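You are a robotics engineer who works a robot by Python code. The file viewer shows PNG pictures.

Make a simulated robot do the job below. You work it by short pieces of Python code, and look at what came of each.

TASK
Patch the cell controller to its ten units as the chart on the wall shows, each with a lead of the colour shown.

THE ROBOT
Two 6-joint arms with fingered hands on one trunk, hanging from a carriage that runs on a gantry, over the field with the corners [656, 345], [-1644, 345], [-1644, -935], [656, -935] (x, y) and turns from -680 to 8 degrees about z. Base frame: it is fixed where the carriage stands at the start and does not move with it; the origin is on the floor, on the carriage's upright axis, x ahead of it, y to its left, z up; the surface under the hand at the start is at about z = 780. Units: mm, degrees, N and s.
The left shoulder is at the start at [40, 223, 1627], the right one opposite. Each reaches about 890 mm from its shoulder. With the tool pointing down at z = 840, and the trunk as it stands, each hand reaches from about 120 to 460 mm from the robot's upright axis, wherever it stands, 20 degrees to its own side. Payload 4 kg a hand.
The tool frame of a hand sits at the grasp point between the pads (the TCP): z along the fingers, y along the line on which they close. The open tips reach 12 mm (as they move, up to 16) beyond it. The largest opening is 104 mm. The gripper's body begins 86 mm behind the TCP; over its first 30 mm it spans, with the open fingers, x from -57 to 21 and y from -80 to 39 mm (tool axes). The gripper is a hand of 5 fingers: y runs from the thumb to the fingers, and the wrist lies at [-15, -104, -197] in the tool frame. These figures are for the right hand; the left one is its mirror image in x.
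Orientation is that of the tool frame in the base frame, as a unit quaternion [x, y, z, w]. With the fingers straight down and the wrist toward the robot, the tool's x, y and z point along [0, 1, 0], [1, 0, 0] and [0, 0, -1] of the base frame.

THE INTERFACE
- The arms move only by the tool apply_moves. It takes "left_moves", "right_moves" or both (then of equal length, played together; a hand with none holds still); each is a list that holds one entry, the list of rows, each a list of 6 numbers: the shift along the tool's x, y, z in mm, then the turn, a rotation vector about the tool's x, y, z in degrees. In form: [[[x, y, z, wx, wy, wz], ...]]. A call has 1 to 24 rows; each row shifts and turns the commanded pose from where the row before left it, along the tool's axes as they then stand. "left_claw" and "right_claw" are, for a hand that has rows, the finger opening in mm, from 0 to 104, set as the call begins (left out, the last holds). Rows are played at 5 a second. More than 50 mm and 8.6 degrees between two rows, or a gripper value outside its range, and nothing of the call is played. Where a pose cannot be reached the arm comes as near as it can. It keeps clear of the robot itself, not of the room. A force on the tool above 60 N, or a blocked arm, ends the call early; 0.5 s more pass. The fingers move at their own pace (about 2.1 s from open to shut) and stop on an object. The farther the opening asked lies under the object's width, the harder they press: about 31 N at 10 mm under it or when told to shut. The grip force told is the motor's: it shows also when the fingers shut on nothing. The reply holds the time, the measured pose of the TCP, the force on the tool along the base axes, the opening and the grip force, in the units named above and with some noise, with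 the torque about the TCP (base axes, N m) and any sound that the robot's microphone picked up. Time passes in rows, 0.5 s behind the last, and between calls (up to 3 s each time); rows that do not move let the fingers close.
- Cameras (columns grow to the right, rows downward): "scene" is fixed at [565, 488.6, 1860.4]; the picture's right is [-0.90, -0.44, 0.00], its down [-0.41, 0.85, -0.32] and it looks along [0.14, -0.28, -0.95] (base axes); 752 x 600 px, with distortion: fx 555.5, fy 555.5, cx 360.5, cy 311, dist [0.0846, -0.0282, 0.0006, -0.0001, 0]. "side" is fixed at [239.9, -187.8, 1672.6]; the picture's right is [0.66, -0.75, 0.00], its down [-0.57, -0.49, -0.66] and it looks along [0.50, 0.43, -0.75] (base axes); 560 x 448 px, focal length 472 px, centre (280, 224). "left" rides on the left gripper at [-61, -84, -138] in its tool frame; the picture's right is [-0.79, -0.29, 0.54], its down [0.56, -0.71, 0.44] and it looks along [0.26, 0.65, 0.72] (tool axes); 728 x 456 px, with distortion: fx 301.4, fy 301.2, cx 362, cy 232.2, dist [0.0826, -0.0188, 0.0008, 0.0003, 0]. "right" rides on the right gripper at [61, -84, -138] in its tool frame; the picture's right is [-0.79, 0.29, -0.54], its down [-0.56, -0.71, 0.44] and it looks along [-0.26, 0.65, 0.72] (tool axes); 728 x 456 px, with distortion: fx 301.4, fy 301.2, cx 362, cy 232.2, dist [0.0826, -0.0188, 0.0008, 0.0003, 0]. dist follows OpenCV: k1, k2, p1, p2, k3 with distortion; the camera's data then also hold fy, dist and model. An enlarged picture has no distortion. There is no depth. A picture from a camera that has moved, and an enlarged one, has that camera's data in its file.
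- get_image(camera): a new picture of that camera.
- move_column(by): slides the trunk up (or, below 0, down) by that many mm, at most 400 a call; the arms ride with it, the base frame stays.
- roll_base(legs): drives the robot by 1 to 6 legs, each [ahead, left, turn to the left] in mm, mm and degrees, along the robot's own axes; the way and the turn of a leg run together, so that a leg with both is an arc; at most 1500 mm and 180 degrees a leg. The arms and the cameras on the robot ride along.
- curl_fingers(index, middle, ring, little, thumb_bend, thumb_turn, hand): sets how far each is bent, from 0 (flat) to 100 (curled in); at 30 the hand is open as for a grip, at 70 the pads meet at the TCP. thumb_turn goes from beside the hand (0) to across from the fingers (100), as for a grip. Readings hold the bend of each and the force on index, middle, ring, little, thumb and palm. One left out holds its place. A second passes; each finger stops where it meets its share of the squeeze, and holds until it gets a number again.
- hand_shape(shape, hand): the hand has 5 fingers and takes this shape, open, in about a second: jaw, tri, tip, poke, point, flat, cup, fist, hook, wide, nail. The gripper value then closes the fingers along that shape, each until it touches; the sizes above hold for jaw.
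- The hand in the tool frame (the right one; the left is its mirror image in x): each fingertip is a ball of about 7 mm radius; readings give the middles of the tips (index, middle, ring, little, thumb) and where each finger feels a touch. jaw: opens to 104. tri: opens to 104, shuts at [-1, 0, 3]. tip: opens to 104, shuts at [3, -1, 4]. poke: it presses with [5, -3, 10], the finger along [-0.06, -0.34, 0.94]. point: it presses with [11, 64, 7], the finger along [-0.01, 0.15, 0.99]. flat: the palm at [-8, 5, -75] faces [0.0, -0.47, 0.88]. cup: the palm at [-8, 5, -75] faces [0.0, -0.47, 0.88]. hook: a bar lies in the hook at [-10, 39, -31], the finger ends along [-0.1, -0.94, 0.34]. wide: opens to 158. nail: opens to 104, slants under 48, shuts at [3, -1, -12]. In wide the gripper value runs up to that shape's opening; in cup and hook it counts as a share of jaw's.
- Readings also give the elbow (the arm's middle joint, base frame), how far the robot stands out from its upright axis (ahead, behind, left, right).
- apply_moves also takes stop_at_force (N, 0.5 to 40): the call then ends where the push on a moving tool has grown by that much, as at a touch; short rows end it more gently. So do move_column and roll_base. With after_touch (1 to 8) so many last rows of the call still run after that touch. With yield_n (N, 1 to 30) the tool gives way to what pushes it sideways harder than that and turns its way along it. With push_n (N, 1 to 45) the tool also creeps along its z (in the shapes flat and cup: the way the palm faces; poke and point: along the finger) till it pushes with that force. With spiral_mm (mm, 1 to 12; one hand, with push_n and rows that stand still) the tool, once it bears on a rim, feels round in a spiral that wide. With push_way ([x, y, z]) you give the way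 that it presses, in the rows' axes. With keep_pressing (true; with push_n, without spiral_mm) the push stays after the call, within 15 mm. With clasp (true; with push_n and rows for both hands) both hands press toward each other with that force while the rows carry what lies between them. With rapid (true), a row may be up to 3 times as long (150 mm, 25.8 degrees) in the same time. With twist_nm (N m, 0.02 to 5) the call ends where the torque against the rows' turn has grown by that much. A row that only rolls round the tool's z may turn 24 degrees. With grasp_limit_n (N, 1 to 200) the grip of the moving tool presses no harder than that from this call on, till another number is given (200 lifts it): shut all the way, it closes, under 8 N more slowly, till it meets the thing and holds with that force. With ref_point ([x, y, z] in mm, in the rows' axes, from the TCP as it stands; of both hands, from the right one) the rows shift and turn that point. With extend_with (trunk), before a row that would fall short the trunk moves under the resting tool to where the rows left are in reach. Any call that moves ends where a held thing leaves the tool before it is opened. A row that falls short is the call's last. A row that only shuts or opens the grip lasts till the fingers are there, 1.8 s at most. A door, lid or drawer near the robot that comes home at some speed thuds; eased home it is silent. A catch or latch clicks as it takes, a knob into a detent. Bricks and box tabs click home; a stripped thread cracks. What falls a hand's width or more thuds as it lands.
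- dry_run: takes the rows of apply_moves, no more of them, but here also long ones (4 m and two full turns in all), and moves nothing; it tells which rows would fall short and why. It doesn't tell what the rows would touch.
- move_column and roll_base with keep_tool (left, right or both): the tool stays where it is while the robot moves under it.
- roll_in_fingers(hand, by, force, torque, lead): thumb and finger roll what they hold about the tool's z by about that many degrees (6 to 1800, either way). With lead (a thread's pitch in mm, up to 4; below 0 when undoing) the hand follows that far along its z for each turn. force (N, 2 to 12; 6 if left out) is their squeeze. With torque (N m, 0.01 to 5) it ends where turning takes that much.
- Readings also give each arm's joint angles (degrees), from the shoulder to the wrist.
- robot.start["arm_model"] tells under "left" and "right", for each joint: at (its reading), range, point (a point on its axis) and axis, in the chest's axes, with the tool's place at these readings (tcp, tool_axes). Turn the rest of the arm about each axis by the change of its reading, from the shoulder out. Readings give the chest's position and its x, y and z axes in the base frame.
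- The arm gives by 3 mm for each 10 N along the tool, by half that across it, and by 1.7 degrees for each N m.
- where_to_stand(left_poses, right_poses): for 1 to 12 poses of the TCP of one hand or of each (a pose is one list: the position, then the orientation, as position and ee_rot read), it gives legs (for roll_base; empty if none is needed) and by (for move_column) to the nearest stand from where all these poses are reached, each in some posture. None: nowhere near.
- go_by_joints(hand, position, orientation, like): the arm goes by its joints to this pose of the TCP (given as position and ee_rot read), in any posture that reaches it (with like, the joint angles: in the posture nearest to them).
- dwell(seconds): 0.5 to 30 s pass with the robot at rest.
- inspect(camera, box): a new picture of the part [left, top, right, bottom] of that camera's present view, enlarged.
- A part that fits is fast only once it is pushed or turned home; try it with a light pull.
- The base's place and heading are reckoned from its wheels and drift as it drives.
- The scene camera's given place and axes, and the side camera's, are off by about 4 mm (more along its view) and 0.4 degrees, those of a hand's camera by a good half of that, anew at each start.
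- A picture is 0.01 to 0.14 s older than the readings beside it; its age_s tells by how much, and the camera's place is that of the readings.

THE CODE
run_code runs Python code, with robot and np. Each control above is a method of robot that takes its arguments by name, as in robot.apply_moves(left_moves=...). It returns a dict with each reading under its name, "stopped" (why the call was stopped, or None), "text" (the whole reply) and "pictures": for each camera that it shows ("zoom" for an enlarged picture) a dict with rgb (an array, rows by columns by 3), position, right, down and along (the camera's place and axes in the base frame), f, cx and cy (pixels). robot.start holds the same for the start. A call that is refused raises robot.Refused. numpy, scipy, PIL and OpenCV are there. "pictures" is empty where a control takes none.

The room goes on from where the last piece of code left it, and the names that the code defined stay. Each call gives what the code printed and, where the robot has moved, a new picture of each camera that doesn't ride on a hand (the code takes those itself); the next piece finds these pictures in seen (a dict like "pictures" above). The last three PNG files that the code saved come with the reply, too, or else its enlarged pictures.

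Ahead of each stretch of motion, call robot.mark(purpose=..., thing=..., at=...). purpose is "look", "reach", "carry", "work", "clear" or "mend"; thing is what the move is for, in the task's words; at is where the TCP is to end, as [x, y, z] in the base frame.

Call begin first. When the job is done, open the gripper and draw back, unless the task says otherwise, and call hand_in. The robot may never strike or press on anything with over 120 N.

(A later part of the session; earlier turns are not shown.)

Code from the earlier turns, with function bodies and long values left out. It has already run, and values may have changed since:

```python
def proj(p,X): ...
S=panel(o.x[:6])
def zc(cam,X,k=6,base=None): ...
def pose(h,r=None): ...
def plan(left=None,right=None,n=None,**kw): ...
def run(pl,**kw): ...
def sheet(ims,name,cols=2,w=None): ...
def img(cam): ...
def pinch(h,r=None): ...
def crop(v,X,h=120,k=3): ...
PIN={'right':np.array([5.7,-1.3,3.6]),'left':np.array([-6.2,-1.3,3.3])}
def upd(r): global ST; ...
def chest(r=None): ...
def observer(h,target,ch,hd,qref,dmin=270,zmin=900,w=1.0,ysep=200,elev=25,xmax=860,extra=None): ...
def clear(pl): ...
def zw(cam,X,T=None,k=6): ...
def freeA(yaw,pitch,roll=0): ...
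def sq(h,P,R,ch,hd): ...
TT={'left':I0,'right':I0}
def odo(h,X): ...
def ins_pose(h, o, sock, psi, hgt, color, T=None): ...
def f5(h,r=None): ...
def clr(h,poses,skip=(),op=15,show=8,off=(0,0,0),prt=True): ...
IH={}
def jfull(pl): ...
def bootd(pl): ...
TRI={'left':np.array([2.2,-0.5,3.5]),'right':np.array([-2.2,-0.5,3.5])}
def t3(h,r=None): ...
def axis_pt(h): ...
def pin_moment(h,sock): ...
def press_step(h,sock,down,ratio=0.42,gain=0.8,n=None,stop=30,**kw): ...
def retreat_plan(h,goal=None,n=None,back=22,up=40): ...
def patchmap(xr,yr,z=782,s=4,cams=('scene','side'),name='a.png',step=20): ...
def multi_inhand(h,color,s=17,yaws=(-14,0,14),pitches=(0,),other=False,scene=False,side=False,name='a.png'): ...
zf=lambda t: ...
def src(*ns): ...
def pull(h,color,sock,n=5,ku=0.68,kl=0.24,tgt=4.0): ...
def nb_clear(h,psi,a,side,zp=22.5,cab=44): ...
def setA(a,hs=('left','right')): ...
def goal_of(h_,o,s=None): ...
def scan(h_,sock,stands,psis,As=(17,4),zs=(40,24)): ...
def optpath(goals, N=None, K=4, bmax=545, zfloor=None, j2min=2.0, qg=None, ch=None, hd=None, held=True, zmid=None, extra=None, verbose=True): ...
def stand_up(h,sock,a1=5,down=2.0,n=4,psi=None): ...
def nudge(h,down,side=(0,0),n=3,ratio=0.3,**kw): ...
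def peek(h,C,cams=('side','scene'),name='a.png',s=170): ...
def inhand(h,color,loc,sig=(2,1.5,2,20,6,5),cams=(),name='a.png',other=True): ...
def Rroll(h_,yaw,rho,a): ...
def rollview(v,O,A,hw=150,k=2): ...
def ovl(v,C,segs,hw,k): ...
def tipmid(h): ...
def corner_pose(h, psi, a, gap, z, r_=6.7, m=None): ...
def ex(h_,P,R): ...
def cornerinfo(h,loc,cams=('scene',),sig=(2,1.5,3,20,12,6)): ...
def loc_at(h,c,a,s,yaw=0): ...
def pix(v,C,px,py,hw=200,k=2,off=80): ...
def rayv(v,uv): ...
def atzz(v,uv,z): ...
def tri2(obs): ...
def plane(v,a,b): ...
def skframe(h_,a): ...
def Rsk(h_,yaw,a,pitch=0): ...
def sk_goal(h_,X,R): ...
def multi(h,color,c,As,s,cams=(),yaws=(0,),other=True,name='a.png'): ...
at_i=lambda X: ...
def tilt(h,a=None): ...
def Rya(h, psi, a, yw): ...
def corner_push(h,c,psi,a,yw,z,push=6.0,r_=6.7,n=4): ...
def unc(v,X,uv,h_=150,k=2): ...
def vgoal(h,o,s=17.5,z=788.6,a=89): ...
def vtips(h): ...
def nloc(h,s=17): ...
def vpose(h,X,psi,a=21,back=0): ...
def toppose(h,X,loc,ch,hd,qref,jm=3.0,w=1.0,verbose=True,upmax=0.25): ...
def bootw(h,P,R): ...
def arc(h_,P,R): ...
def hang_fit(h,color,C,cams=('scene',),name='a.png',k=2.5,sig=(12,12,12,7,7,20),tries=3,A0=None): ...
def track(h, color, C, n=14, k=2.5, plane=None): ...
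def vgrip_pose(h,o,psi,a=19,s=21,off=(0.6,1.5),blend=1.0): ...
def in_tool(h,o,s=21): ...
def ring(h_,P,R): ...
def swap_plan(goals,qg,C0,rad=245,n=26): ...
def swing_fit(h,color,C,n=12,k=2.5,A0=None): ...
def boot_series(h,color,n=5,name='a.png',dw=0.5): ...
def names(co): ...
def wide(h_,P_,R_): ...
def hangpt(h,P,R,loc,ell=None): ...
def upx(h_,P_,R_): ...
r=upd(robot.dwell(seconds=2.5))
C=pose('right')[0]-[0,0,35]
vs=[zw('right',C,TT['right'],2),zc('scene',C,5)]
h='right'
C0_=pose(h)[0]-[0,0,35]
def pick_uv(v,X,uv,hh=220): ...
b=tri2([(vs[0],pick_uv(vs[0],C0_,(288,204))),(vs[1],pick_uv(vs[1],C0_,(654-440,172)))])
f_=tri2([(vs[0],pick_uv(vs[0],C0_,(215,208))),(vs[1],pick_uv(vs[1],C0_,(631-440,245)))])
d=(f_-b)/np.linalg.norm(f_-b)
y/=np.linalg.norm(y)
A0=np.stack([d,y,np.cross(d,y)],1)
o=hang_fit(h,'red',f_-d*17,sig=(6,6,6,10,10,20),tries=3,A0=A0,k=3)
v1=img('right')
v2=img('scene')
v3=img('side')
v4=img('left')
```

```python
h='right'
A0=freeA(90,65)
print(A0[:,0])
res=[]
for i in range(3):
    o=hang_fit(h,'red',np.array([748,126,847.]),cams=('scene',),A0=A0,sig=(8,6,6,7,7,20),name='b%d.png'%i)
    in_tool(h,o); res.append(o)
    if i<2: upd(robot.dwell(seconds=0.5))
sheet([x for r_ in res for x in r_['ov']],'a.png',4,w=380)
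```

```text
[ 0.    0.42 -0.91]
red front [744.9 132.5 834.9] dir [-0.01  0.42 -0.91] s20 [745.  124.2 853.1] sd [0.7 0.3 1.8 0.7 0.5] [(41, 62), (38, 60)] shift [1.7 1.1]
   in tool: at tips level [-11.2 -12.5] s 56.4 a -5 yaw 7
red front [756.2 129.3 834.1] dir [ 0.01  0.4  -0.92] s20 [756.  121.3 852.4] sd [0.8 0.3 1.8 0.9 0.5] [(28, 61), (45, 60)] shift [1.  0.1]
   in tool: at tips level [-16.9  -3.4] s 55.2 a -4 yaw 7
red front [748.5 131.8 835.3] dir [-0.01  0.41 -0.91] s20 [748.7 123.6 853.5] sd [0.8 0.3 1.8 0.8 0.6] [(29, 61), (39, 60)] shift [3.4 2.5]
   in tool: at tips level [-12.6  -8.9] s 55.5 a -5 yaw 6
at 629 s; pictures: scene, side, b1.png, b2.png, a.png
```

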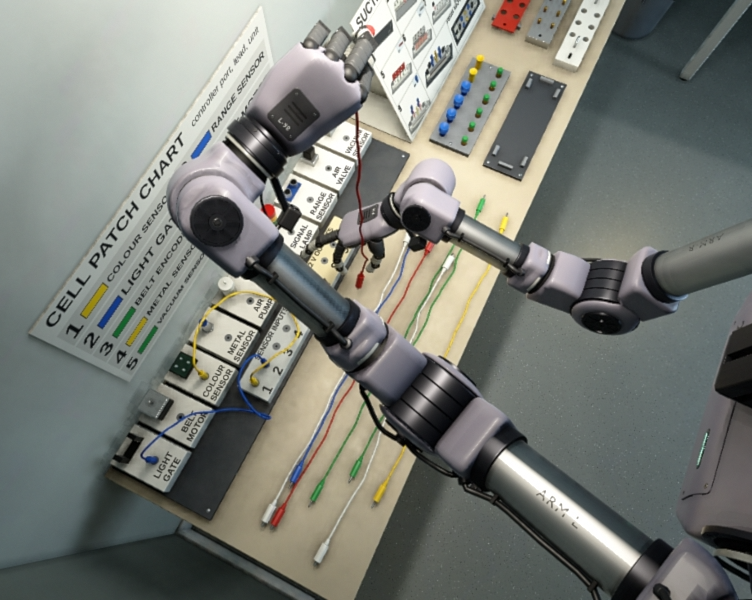

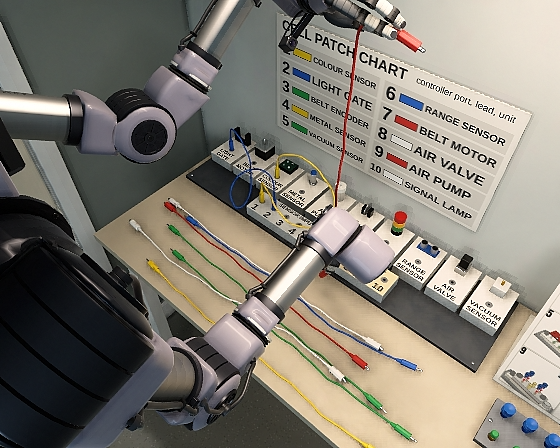

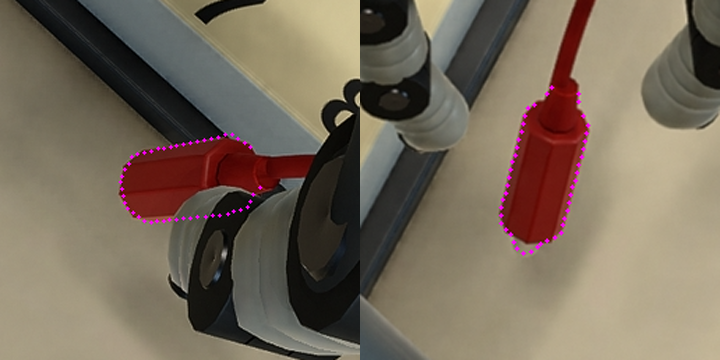

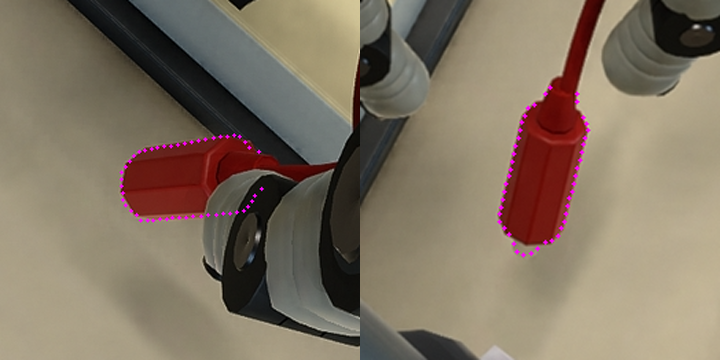

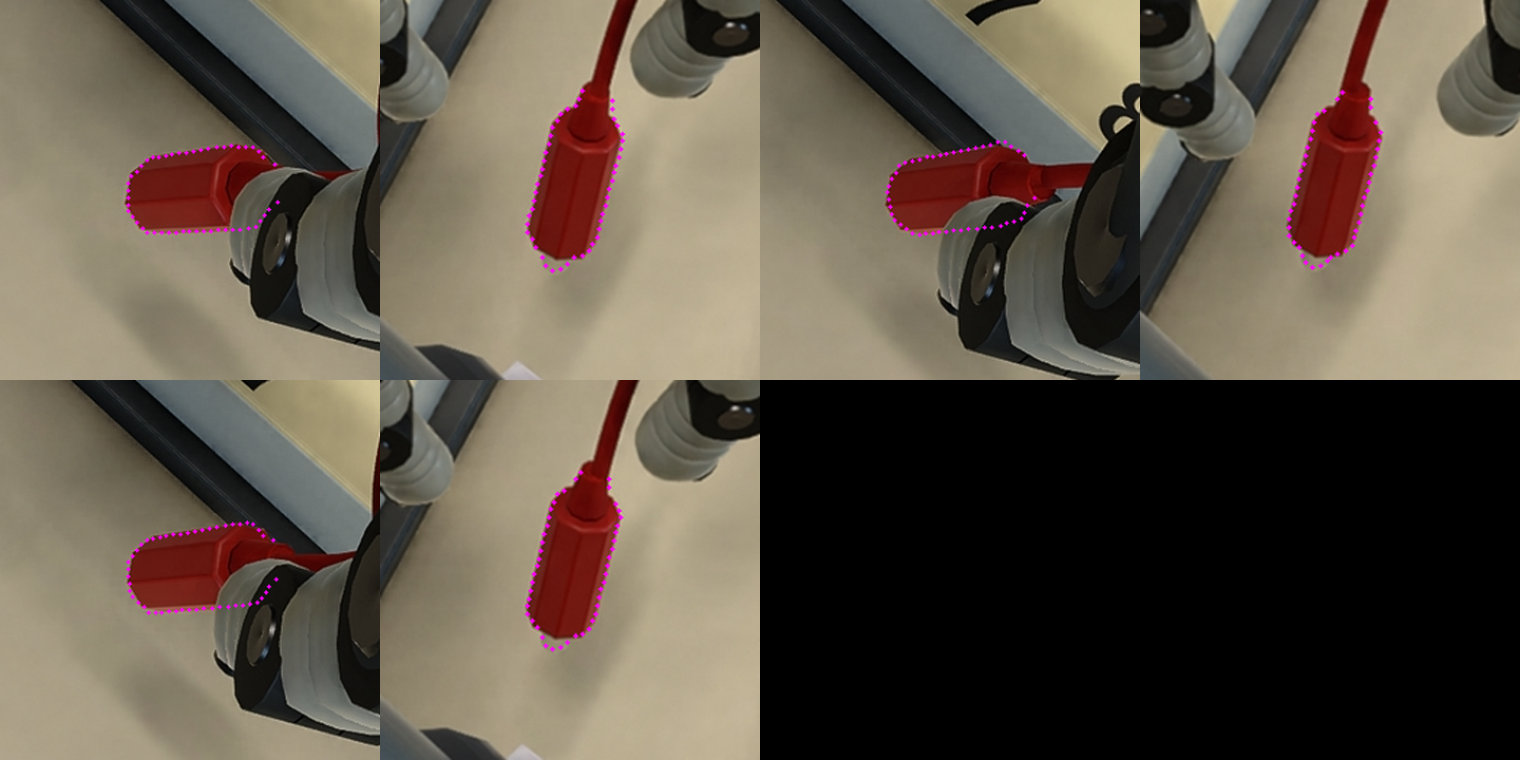

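```python
h='right'
d=np.array([0,0.41,-0.912]); O=np.array([750.6,131.0,834.6]); X=odo(h,O-d*36.5); p,R=pose(h)
P=X-R@(TRI[h]+[0.6,1.5,0])+R@PIN[h]; print(X,P,pinch(h))
pl=plan(right=[(P,R)],n=5); pl[h]=[(p,R)]*4+pl[h]; jfull(pl); clr(h,pl[h],op=22)
robot.mark(purpose='mend',thing='take the hanging red plug by its boot',at=[float(v) for v in pl[h][-1][0]])
r=run(pl,right_claw=22,grasp_limit_n=5); f5(h); t3(h)
vs=boot_series(h,'red',n=4,dw=0)
```

```text
[749.7  116.06 868.82] [744.98 121.72 870.87] [748.79 128.04 892.46]
  right 9 rows; end q [ 13.  -7.  86.  22. -68. -19.] j2 margin 3.5 err 0.0 min|q6| 68 max joint step 1 row max 6 mm 0.0 deg
   right clear: >8
  right t 633.0 w 22.4 ff [0.0, 0.0, 0.1, 0.0, 0.0, 0.0] F [0.3, -0.3, -0.1] grip pt [747.1 115.3 868.6] []
   tips [[7.7, 17.3, 4.4], [-10.1, 18.2, 3.4], [0.3, -18.6, 3.2]] touch [None, None, None] tq [-0.01, -0.01, 0.03]
at 633 s; pictures: scene, side, a.png
```

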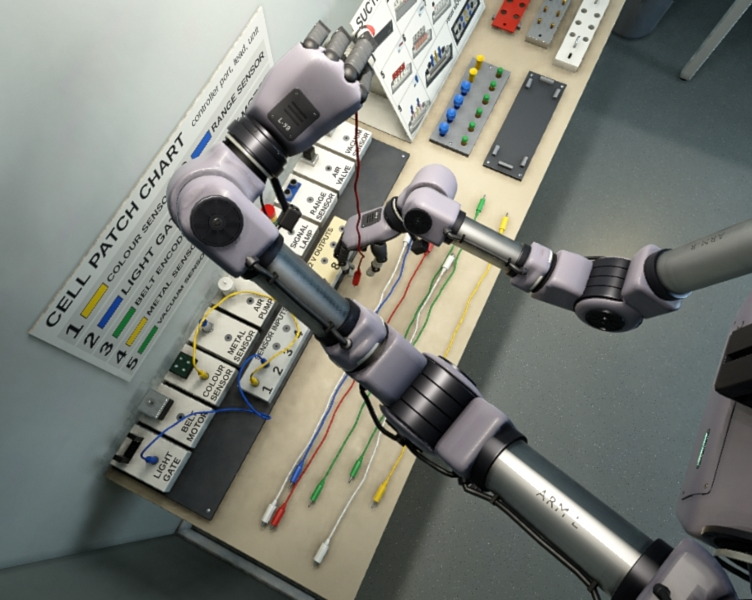

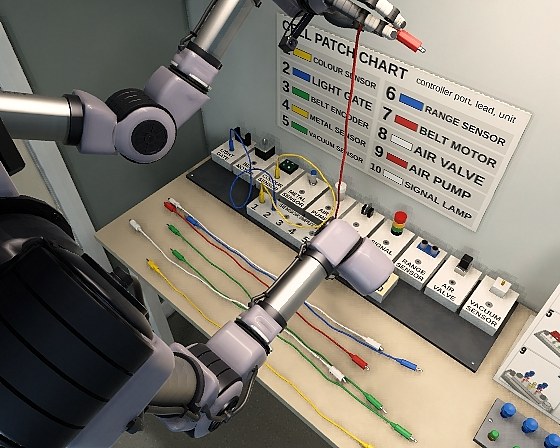

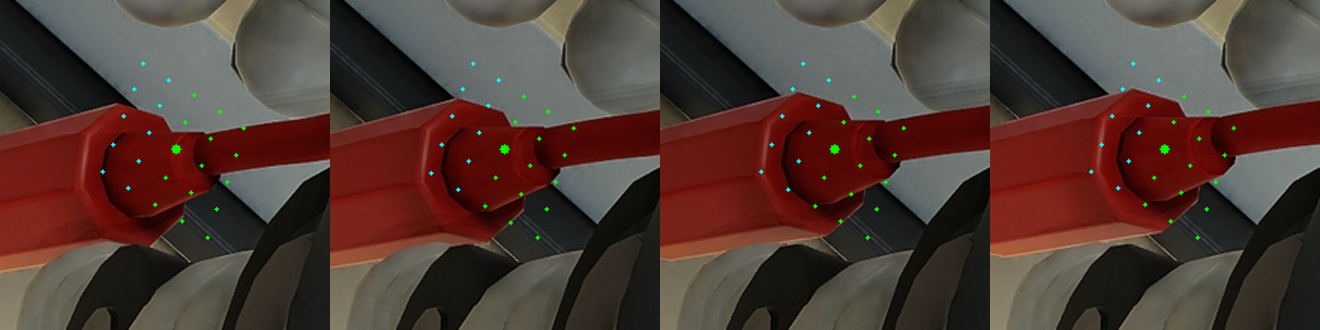

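```python
res=[]
for i in range(3):
    o=hang_fit(h,'red',np.array([750,124.5,850.]),cams=('scene',),A0=A0,sig=(6,3,3,4,4,20),name='b.png',k=3.5)
    in_tool(h,o); res.append(o)
    if i<2: upd(robot.dwell(seconds=0.5))
sheet([x for r_ in res for x in r_['ov']],'a.png',4,w=380)
```

```text
red front [756.2 129.5 835.7] dir [ 0.01  0.43 -0.9 ] s20 [756.  120.9 853.7] sd [0.5 0.1 0.9 0.4 0.5] [(75, 94), (25, 61)] shift [1.1 1.1]
   in tool: at tips level [-5.7  6.5] s 34.5 a -6 yaw 8
red front [748.8 131.6 835.8] dir [ 0.    0.42 -0.91] s20 [748.8 123.1 853.9] sd [0.5 0.2 0.9 0.3 0.5] [(70, 96), (35, 61)] shift [2.  1.6]
   in tool: at tips level [-1.2  0.5] s 35.8 a -6 yaw 7
red front [753.6 130.2 834.9] dir [ 0.01  0.43 -0.9 ] s20 [753.5 121.7 853. ] sd [0.5 0.1 0.9 0.3 0.5] [(73, 95), (28, 61)] shift [ 0.4 -0.1]
   in tool: at tips level [-4.4  4.2] s 35.8 a -6 yaw 8
at 635 s; pictures: scene, side, b.png, a.png
```

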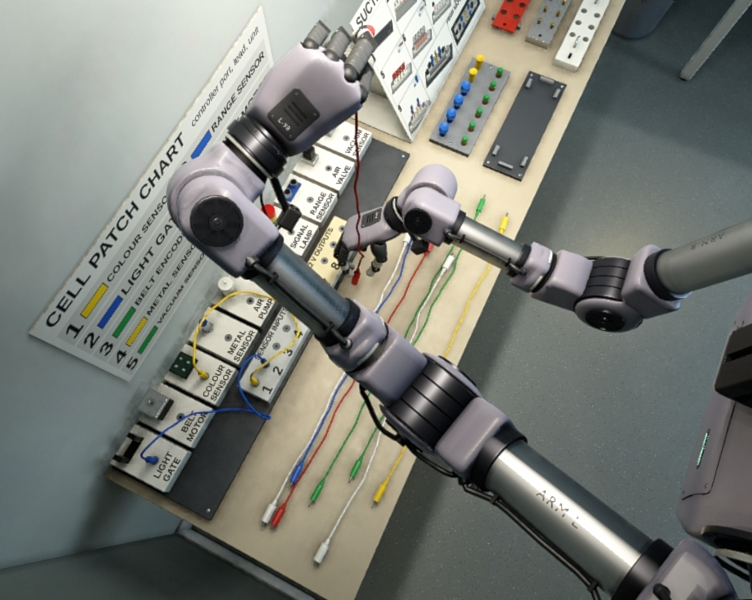

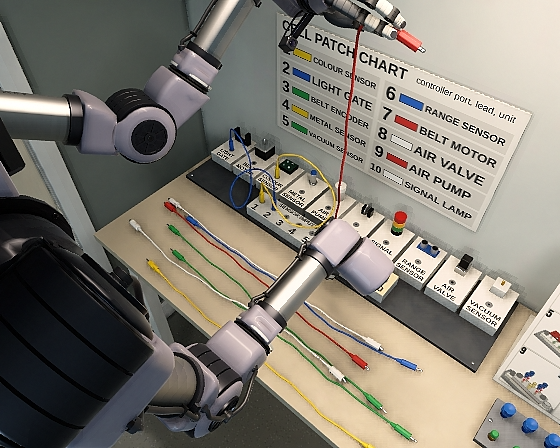

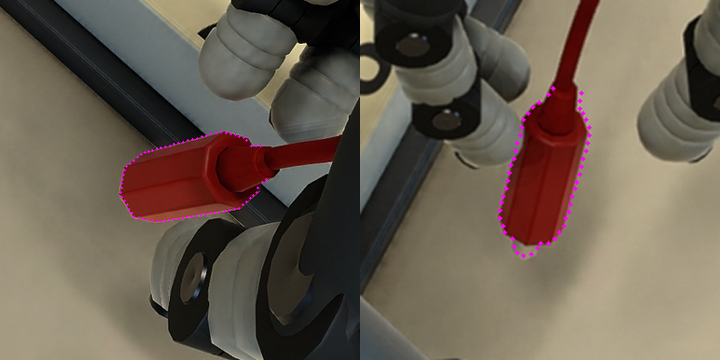

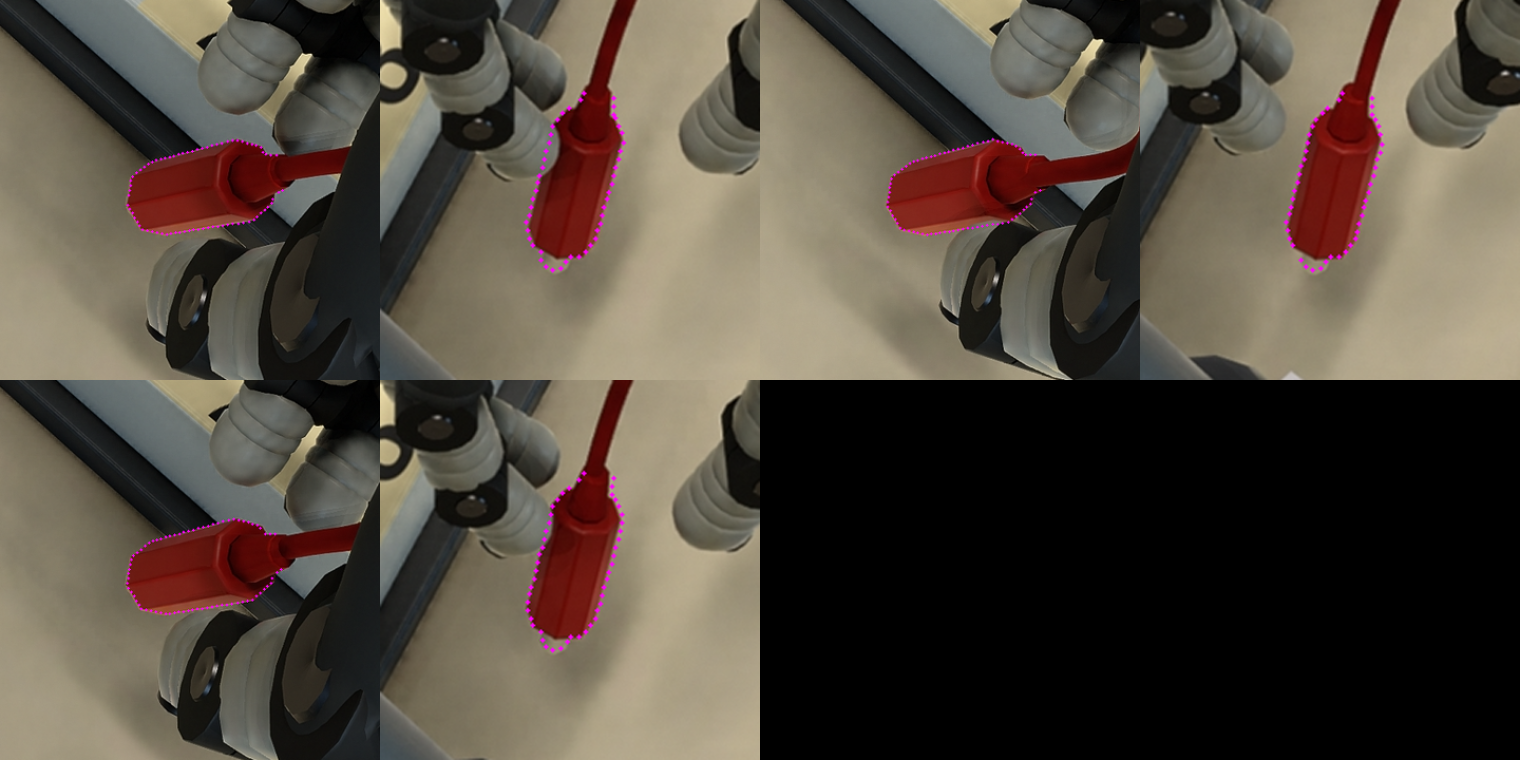

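```python
robot.mark(purpose='mend',thing='take the hanging red plug by its boot',at=[float(v) for v in pose(h)[0]])
r=upd(robot.apply_moves(right_moves=[[[-0.7,1.1,-0.7,0,0,0]]*2+[[0]*6]*8],right_claw=0,grasp_limit_n=5)); f5(h); t3(h)
o=multi(h,'red',(-2,1,3.5),(-6,0,8),36,cams=('scene',),yaws=(0,7),other=False)
```

```text
right t 637.3 w 0.0 ff [1.4, 1.5, 0.1, 0.0, 0.1, 0.0] F [-0.1, 0.5, -0.5] grip pt [750.2 114.9 870.6] []
   tips [[5.4, 4.7, 4.6], [-10.2, -1.3, 1.9], [0.0, -2.6, 3.3]] touch [[0.4, 6.2, 4.1], [-4.3, 2.8, 4.3], None] tq [0.01, 0.03, -0.01]
right x [ -6.82   7.35   0.81 -25.88   1.1   15.11   0.69   0.27   0.01] sd [1.54 0.9  1.15 2.22 3.96 2.02 0.49 0.79 0.79] [(27, 88), (14, 48)] 
   tip [764.05 126.73 832.46] dir [ 0.17  0.26 -0.95] tilt 18.4 in tool: O [-6.47 11.78 32.13] d [-0.12  0.23  0.97]
   a=7 yaw 13 tips behind front [29.6 31.8 31.9] tips off axis [ 8.5 -7.3  3. ]
at 637 s; pictures: scene, side, a.png
```

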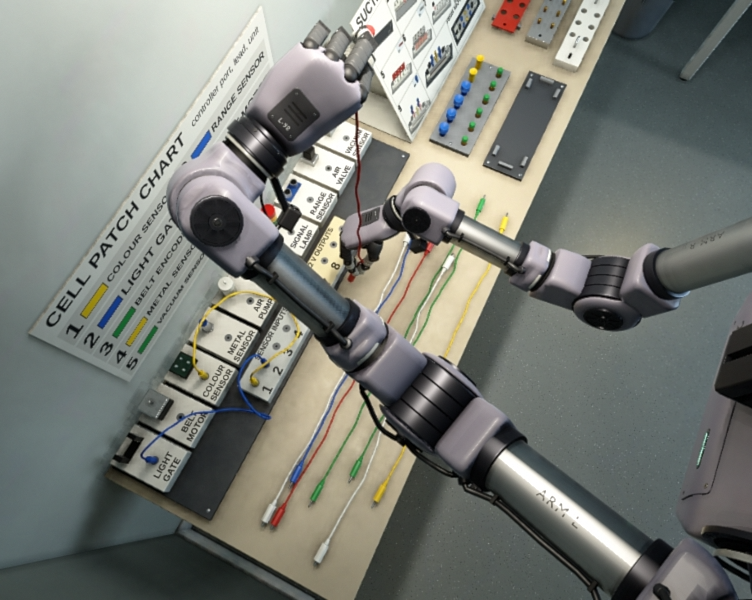

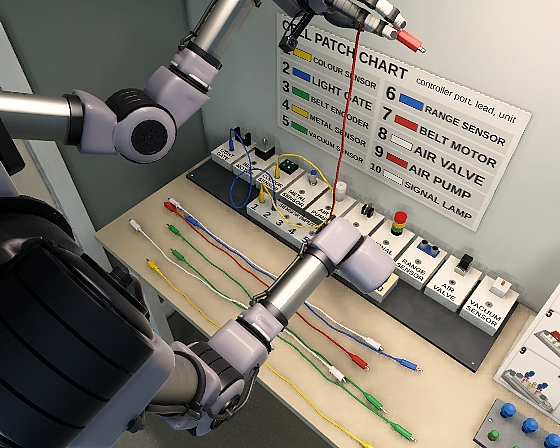

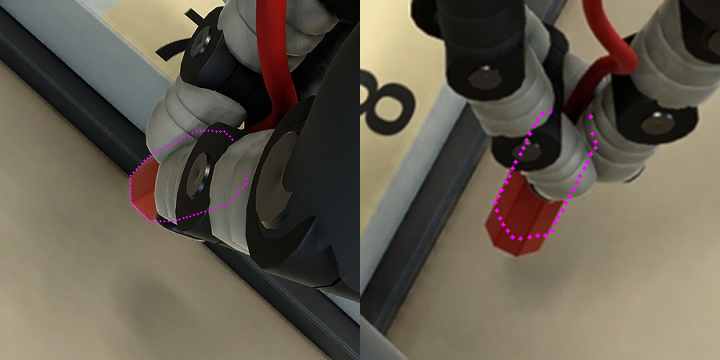

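```python
robot.mark(purpose='mend',thing='free the red plug from between the fingers',at=[float(v) for v in pose(h)[0]])
r=upd(robot.curl_fingers(hand='right',index=69,middle=54,thumb_bend=61)); f5(h); t3(h); print(r['right_bend'])
r=upd(robot.apply_moves(right_moves=[[[0]*6]*2],grasp_limit_n=200)); f5(h); t3(h); print(r['right_bend'])
C=np.array([752,122,858.]); peek(h,C,cams=('scene',))
```

```text
right t 638.6 w 4.8 ff [0.3, 0.1, 0.1, 0.0, 0.1, 0.1] F [-0.9, 0.3, -0.1] grip pt [750.2 114.9 870.6] []
   tips [[5.9, 6.1, 4.0], [-10.4, 4.7, 1.9], [-1.8, -11.7, 2.9]] touch [[-0.4, 9.6, 4.0], None, None] tq [0.0, -0.01, -0.02]
[70.0, 71.0, 99.0, 100.0, 66.0, 100.0]
  right t 639.5 w 13.6 ff [0.0, 0.0, 0.0, 0.0, 0.0, 0.1] F [0.5, -0.3, -1.0] grip pt [750.2 114.9 870.6] []
   tips [[6.0, 7.3, 3.2], [-9.0, 27.6, 3.6], [-3.3, -19.3, 3.0]] touch [None, None, None] tq [-0.01, 0.01, 0.01]
[70.0, 55.0, 99.0, 100.0, 62.0, 100.0]
at 640 s; pictures: scene, side, a.png
```

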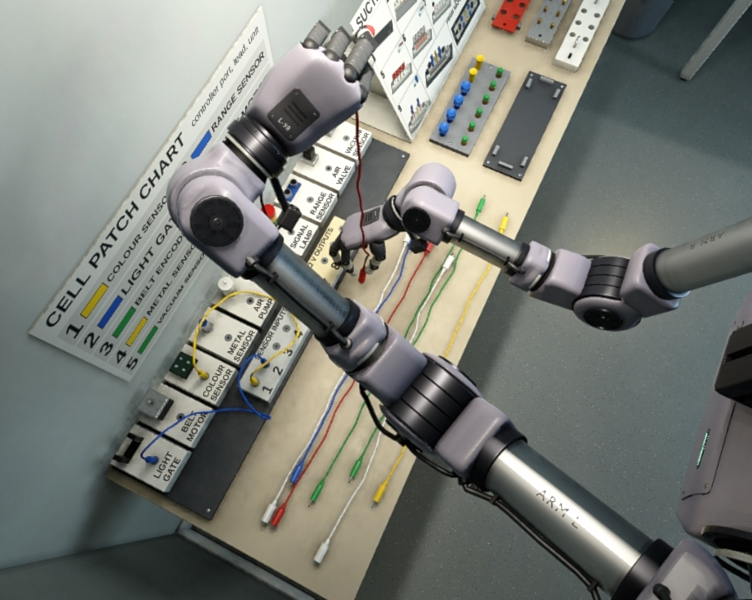

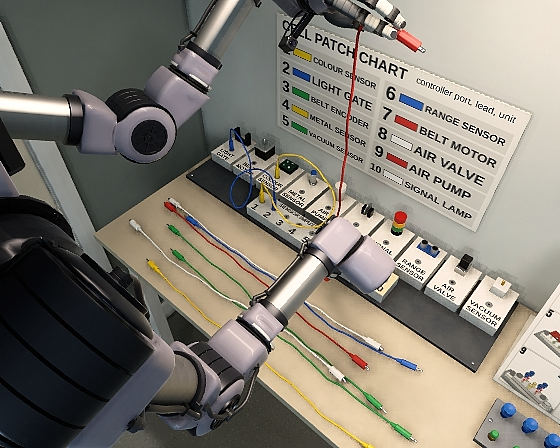

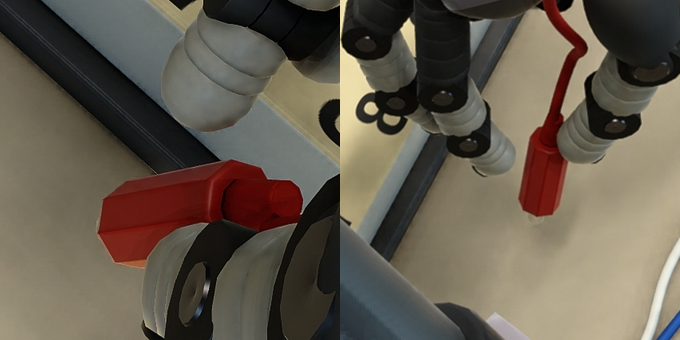

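```python
res=[]
A0=freeA(90,75)
for i in range(3):
    o=hang_fit(h,'red',np.array([742,122,853.]),cams=('scene',),A0=A0,sig=(6,5,5,8,8,20),name='b.png',k=3.0)
    in_tool(h,o); res.append(o)
    if i<2: upd(robot.dwell(seconds=0.5))
sheet([x for r_ in res for x in r_['ov']],'a.png',4,w=380)
v=zc('scene',np.array([745,118,885.]),6); v2=img('right'); sheet([v,v2],'b.png',2)
```

```text
red front [751.  133.8 836.5] dir [-0.02  0.42 -0.91] s20 [751.4 125.4 854.7] sd [0.7 0.3 1.3 0.4 0.7] [(53, 81), (38, 61)] shift [1.  1.1]
   in tool: at tips level [0.7 1.2] s 37.5 a -6 yaw 6
red front [751.6 133.1 835.5] dir [-0.03  0.43 -0.9 ] s20 [752.2 124.5 853.5] sd [0.5 0.2 1.1 0.4 0.6] [(63, 84), (28, 63)] shift [1.5 0.8]
   in tool: at tips level [-1.1  1.6] s 38.3 a -7 yaw 6
red front [752.1 133.7 835.4] dir [-0.02  0.43 -0.9 ] s20 [752.6 125.1 853.5] sd [0.5 0.2 1.1 0.4 0.6] [(62, 83), (29, 63)] shift [1.5 0.7]
   in tool: at tips level [-0.7  2.1] s 38.5 a -7 yaw 6
at 642 s; pictures: scene, side, a.png, b.png
```

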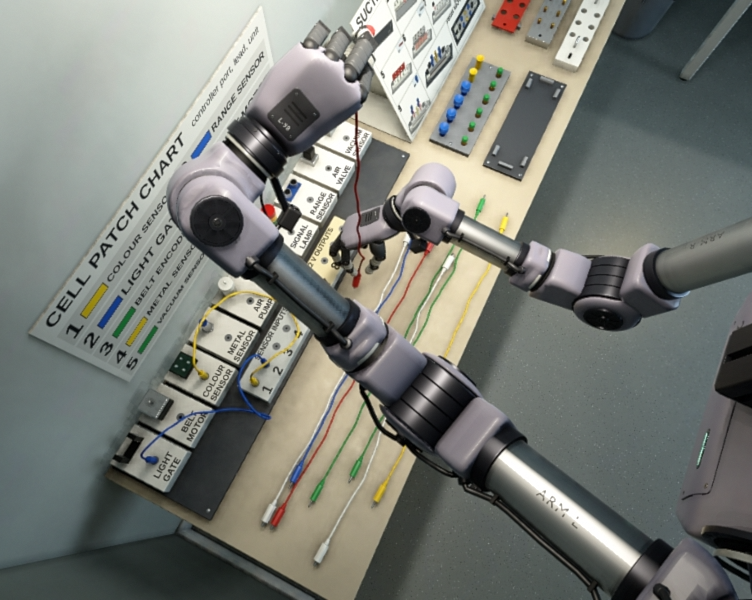

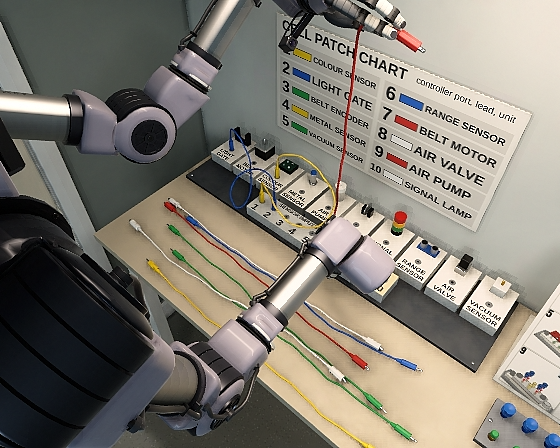

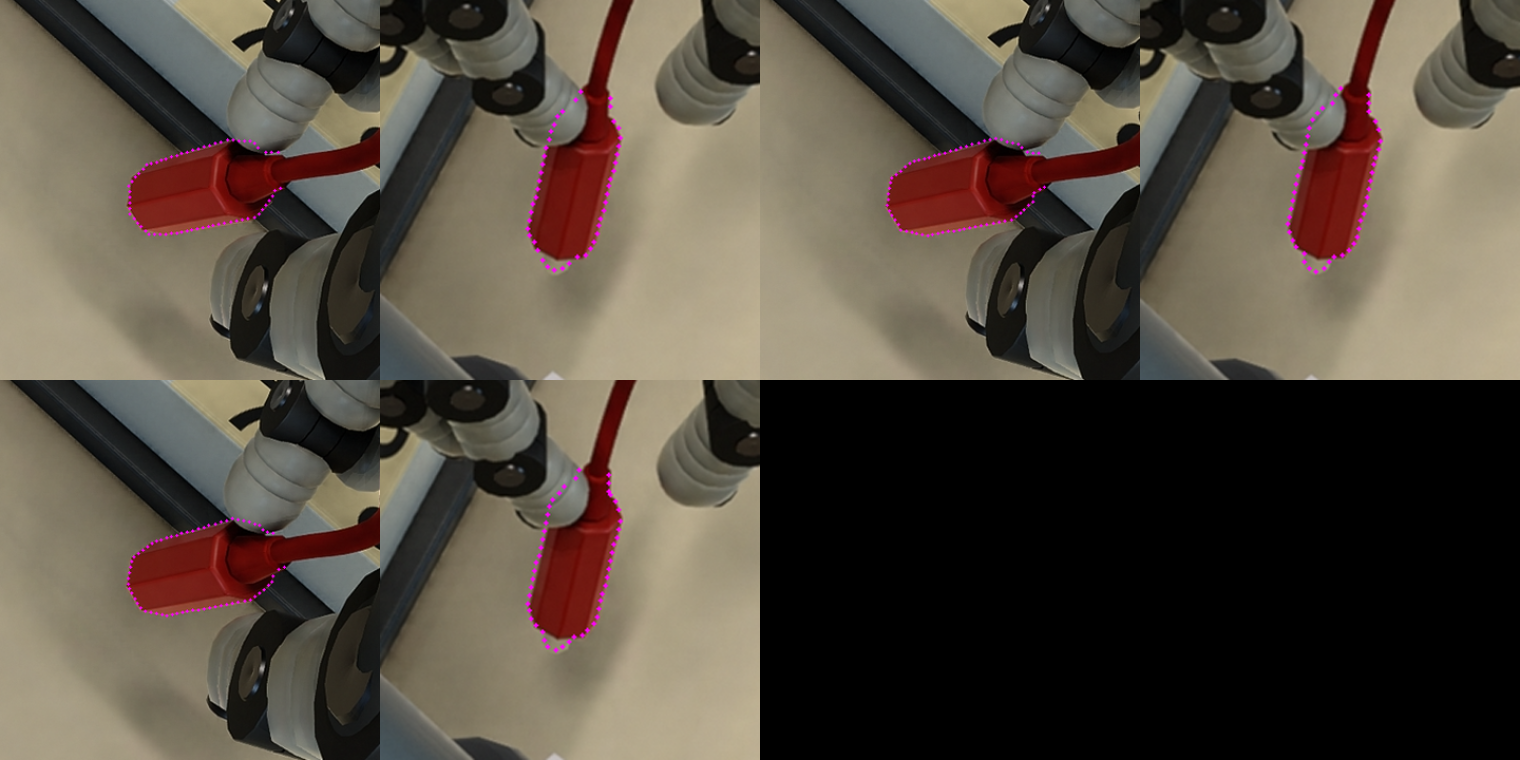

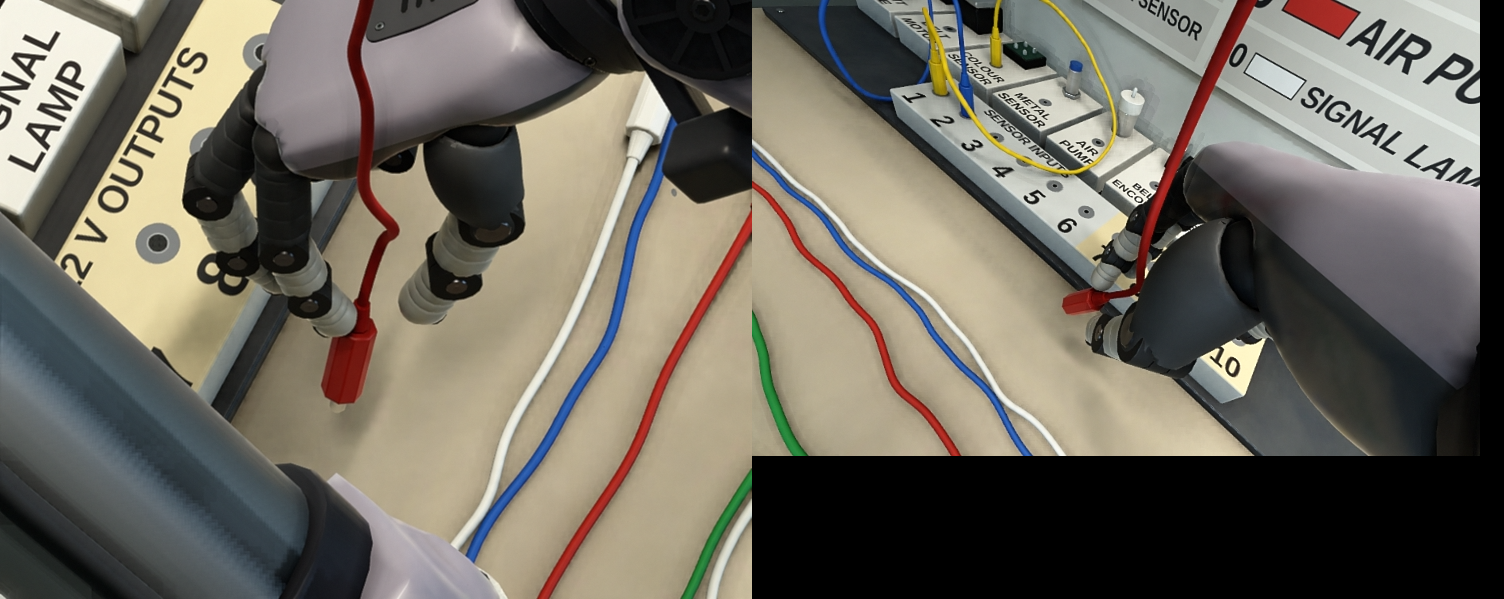

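```python
robot.mark(purpose='mend',thing='take the hanging red plug by its body',at=[float(v) for v in pose(h)[0]+[0,5,-13]])
r=upd(robot.curl_fingers(hand='right',index=62,middle=62,thumb_bend=62,thumb_turn=99.2)); f5(h); t3(h); print(r['right_bend'])
r=upd(robot.apply_moves(right_moves=[[[0.4,0.55,3.5,0,0,0]]*4])); f5(h); t3(h)
res=[]; A0=freeA(90,65)
for i in range(2):
    o=hang_fit(h,'red',np.array([751.5,126,851.]),cams=('scene',),A0=A0,sig=(4,3,2,5,5,20),name='b.png',k=3.5)
    in_tool(h,o); res.append(o)
    if i<1: upd(robot.dwell(seconds=0.7))
sheet([x for r_ in res for x in r_['ov']],'a.png',4,w=380)
```

```text
right t 643.3 w 21.6 ff [0.0, 0.1, 0.1, 0.0, 0.1, 0.1] F [0.0, 0.4, 0.0] grip pt [750.2 114.9 870.6] []
   tips [[6.9, 16.5, 3.9], [-10.3, 17.4, 4.4], [1.2, -17.4, 3.7]] touch [None, None, None] tq [0.0, 0.02, 0.02]
[62.0, 62.0, 99.0, 100.0, 62.0, 100.0]
  right t 644.4 w 21.6 ff [0.1, 0.0, 0.0, 0.0, 0.0, 0.0] F [0.6, -0.5, 0.4] grip pt [749.8 121.7 857.9] []
   tips [[6.9, 16.5, 3.9], [-10.3, 17.4, 4.4], [1.2, -17.4, 3.7]] touch [None, None, None] tq [0.01, -0.01, 0.02]
red front [752.3 134.7 835.7] dir [-0.01  0.43 -0.9 ] s20 [752.5 126.2 853.8] sd [0.5 0.1 0.9 0.4 0.5] [(59, 101), (36, 60)] shift [2.2 0.8]
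   in tool: at tips level [-0.3  2.2] s 24.2 a -6 yaw 7
red front [751.9 134.2 837.1] dir [ 0.    0.42 -0.91] s20 [751.8 125.7 855.2] sd [0.5 0.1 0.9 0.3 0.5] [(57, 102), (30, 60)] shift [1.6 0.9]
   in tool: at tips level [0.1 1.2] s 23.3 a -6 yaw 7
at 645 s; pictures: scene, side, b.png, a.png
```

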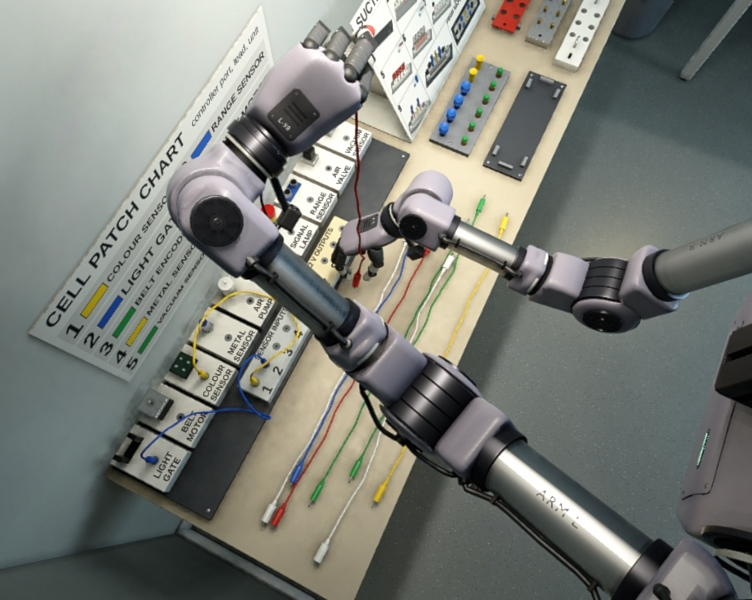

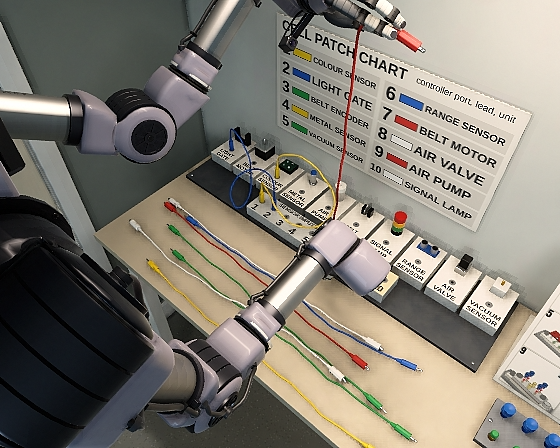

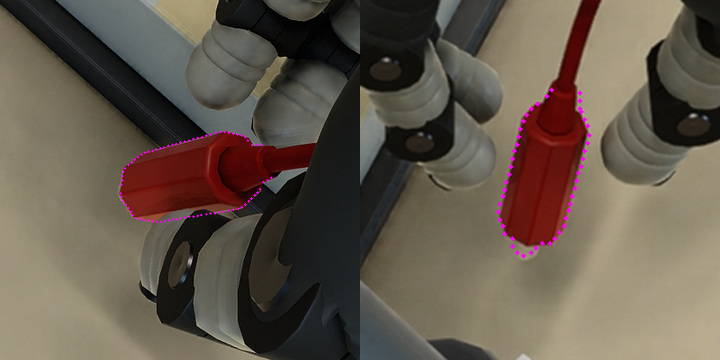

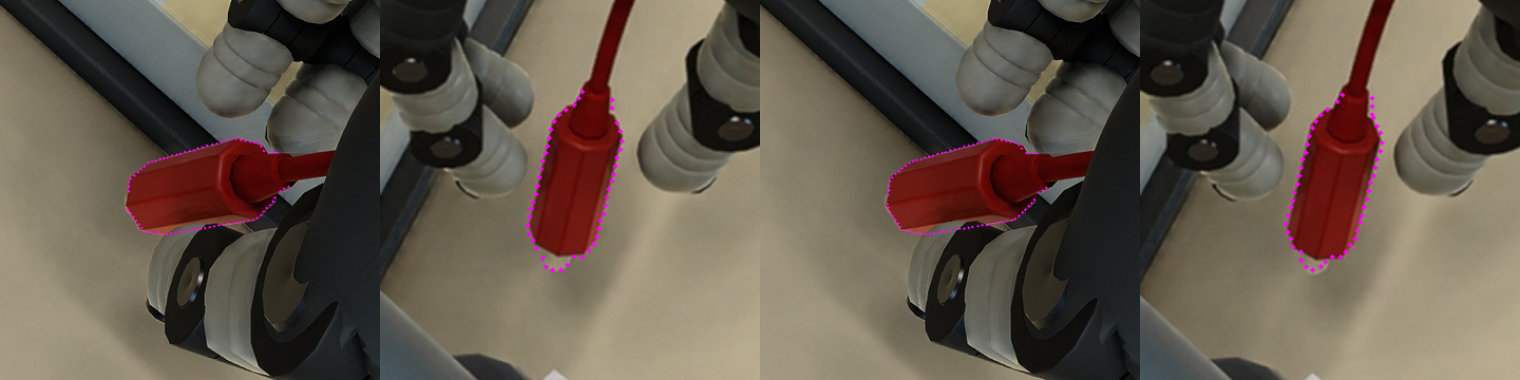

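```python
r=upd(robot.curl_fingers(hand='right',index=67.6,middle=68.4,thumb_bend=68,thumb_turn=100)); f5(h); t3(h); print(r['right_bend'],r['right_grip_force'])
r=upd(robot.dwell(seconds=1.0)); f5(h); t3(h)
o=multi(h,'red',(-2,1,3.5),(-6,0),24,cams=('scene',),yaws=(0,7),other=False)
```

```text
right t 646.3 w 7.8 ff [4.0, 2.3, 0.0, 0.1, 5.2, 0.0] F [-0.5, 0.3, 0.1] grip pt [750.1 121.7 858.4] []
   tips [[5.7, 11.5, 3.5], [-10.7, 9.3, 4.1], [-0.3, -10.5, 2.3]] touch [[4.5, 6.8, 5.3], [-5.1, 7.0, 3.9], [-1.4, -5.0, 3.2]] tq [0.0, -0.02, -0.01]
[66.0, 68.0, 99.0, 100.0, 68.0, 100.0] 6.0
  right t 647.3 w 7.8 ff [4.1, 2.5, 0.0, 0.1, 5.2, 0.0] F [-0.4, 0.0, 0.4] grip pt [750.1 121.7 858.4] []
   tips [[5.7, 11.5, 3.5], [-9.3, 8.7, 3.3], [-0.3, -10.5, 2.3]] touch [[4.3, 7.5, 5.2], [-5.2, 6.7, 3.2], [-0.5, -5.1, 3.1]] tq [0.02, -0.01, 0.01]
right x [-0.85  1.99 -2.08 17.32  1.96 -2.31 -0.34  0.37 -0.19] sd [0.86 0.43 0.34 1.78 0.44 0.45 0.45 0.62 0.77] [(58, 115), (17, 56)] 
   tip [751.79 136.32 827.55] dir [-0.05  0.34 -0.94] tilt 20.2 in tool: O [ 0.66  4.31 26.42] d [0.03 0.05 1.  ]
   a=-2 yaw 3 tips behind front [22.4 23.2 24.8] tips off axis [ 5.8 -9.2 -0.1]
at 647 s; pictures: scene, side, a.png
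```

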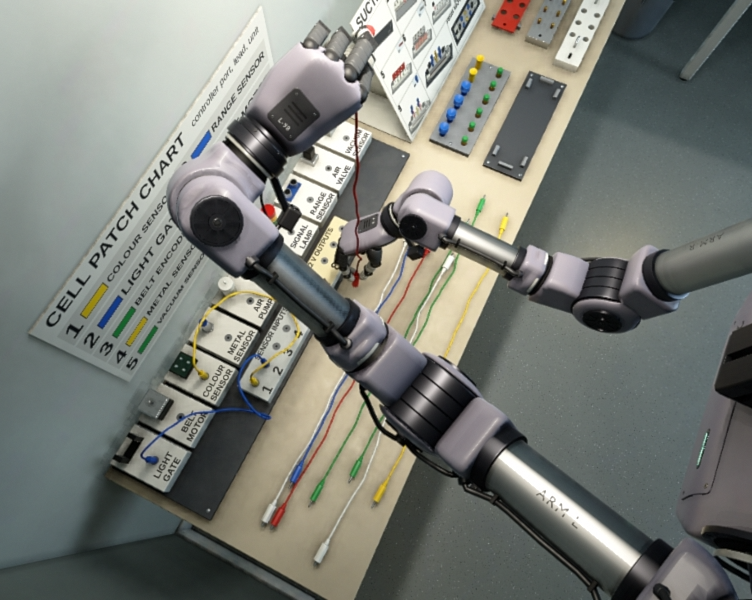

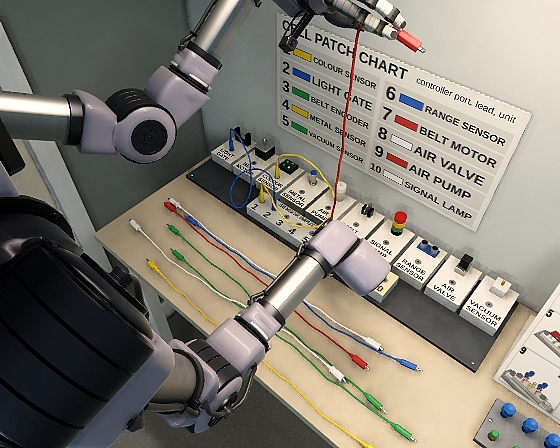

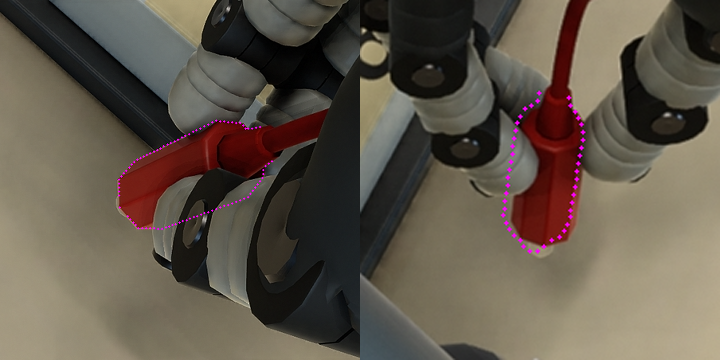

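```python
o=multi(h,'red',(-1,1.3,3.5),(-6,2),24,cams=('scene',),yaws=(-12,-7,-3),other=False)
ch,hd=chest()
for psi in (100,108,115):
    P,R=ins_pose(h,IH[h],'p9',psi,25,'red'); print(psi,P.round(0),sq(h,P,R,ch,hd))
    P,R=ins_pose(h,IH[h],'p9',psi,-12,'red'); print(psi,P.round(0),sq(h,P,R,ch,hd)); clr(h,[(P-R@PIN[h],R)],op=13,show=14)
```

```text
right x [-2.31  3.08 -1.45 16.61  3.92 16.72 -1.06  0.8  -0.49] sd [0.68 0.66 0.3  1.88 0.42 0.43 0.42 0.55 0.76] [(51, 116), (21, 56)] 
   tip [750.75 136.58 827.86] dir [-0.05  0.34 -0.94] tilt 20.1 in tool: O [ 0.82  3.96 25.81] d [0.03 0.05 1.  ]
   a=-2 yaw 3 tips behind front [21.8 22.6 24.2] tips off axis [ 5.6 -9.4 -0.4]
100 [826.  74. 880.] [ 25 -11  68  -7 -59  -7] e0 j3
100 [826.  74. 843.] [ 25 -10  61  -7 -52  -7] e0 j4
   right clear: ctrl/itip 13 @0
108 [825.  73. 880.] [ 26  -9  69   0 -61 -17] e0 j5
108 [826.  73. 843.] [ 26  -8  61   0 -54 -17] e0 j6
   right clear: ctrl/itip 13 @0
115 [825.  73. 880.] [ 26  -8  69   5 -63 -25] e0 j6
115 [825.  73. 843.] [ 27  -7  61   6 -56 -26] e0 j7
   right clear: ctrl/itip 13 @0
at 647 s; pictures: a.png
```

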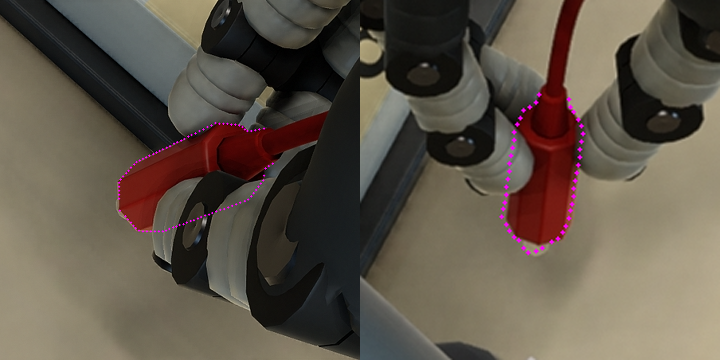

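```python
ch,hd=chest()
PR,RR=ins_pose('right',IH['right'],'p9',108,24,'red')
PL,RL,qL=observer('left',S['p9']+[0,0,20],ch,hd,[10,-5,0,75,20,-50,0],zmin=925,xmax=745,ysep=230)
pl=optpath({'left':(PL,RL),'right':(PR,RR)},qg={'left':qL},zmid={'right':884,'left':920})
jfull(pl); bootd(pl); clear(pl); clr('right',pl['right'],op=13,show=20); clr('left',pl['left'],op=13,show=30)
O,A=IH['right']['loc']; tip=O+A[:,0]*9.5
print(np.array([p+R@tip for p,R in pl['right']]).round(0)[::2].tolist())
O,A=IH['left']['loc']; print(np.array([R@A[:,0] for p,R in pl['left']]).round(1)[::3].tolist())
sheet([img('side')],'a.png',1)
```

```text
observer left [  0.  -9.  97.  44. -44. -17.] pinch [746. 299. 925.] cam [ 615.  354. 1026.] wrist [644. 420. 995.] uv [540. 271.] dist 402 pin dir [ 0.35 -0.14 -0.93] cost 1.4
  left 17 rows; end q [  0.  -9.  97.  44. -44. -17.] j2 margin 2.0 err 0.0 min|q6| 44 max joint step 6 row max 36 mm 7.1 deg
  right 17 rows; end q [ 26.  -9.  69.  -0. -61. -17.] j2 margin 2.4 err 0.0 min|q6| 61 max joint step 2 row max 8 mm 1.6 deg
  boot to boot [494, 454, 415, 379, 345, 315, 289, 265, 245, 231, 222, 217, 216, 220, 228, 241, 249]
  left lowest 913 lowest over panel 1063 max x 863 y 82..491
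  right lowest 857 lowest over panel 871 max x 878 y -29..143
  hands apart 108; pinch distance max 506
   right clear: >20
   left clear: >30
[[753.0, 135.0, 833.0], [759.0, 130.0, 847.0], [768.0, 123.0, 860.0], [776.0, 115.0, 866.0], [787.0, 106.0, 868.0], [801.0, 95.0, 866.0], [812.0, 85.0, 861.0], [823.0, 76.0, 854.0], [831.0, 69.0, 847.0]]
[[0.2, -0.9, -0.2], [0.3, -0.9, -0.4], [0.3, -0.8, -0.5], [0.3, -0.7, -0.6], [0.3, -0.7, -0.7], [0.2, -0.6, -0.8]]
at 647 s; pictures: a.png
```

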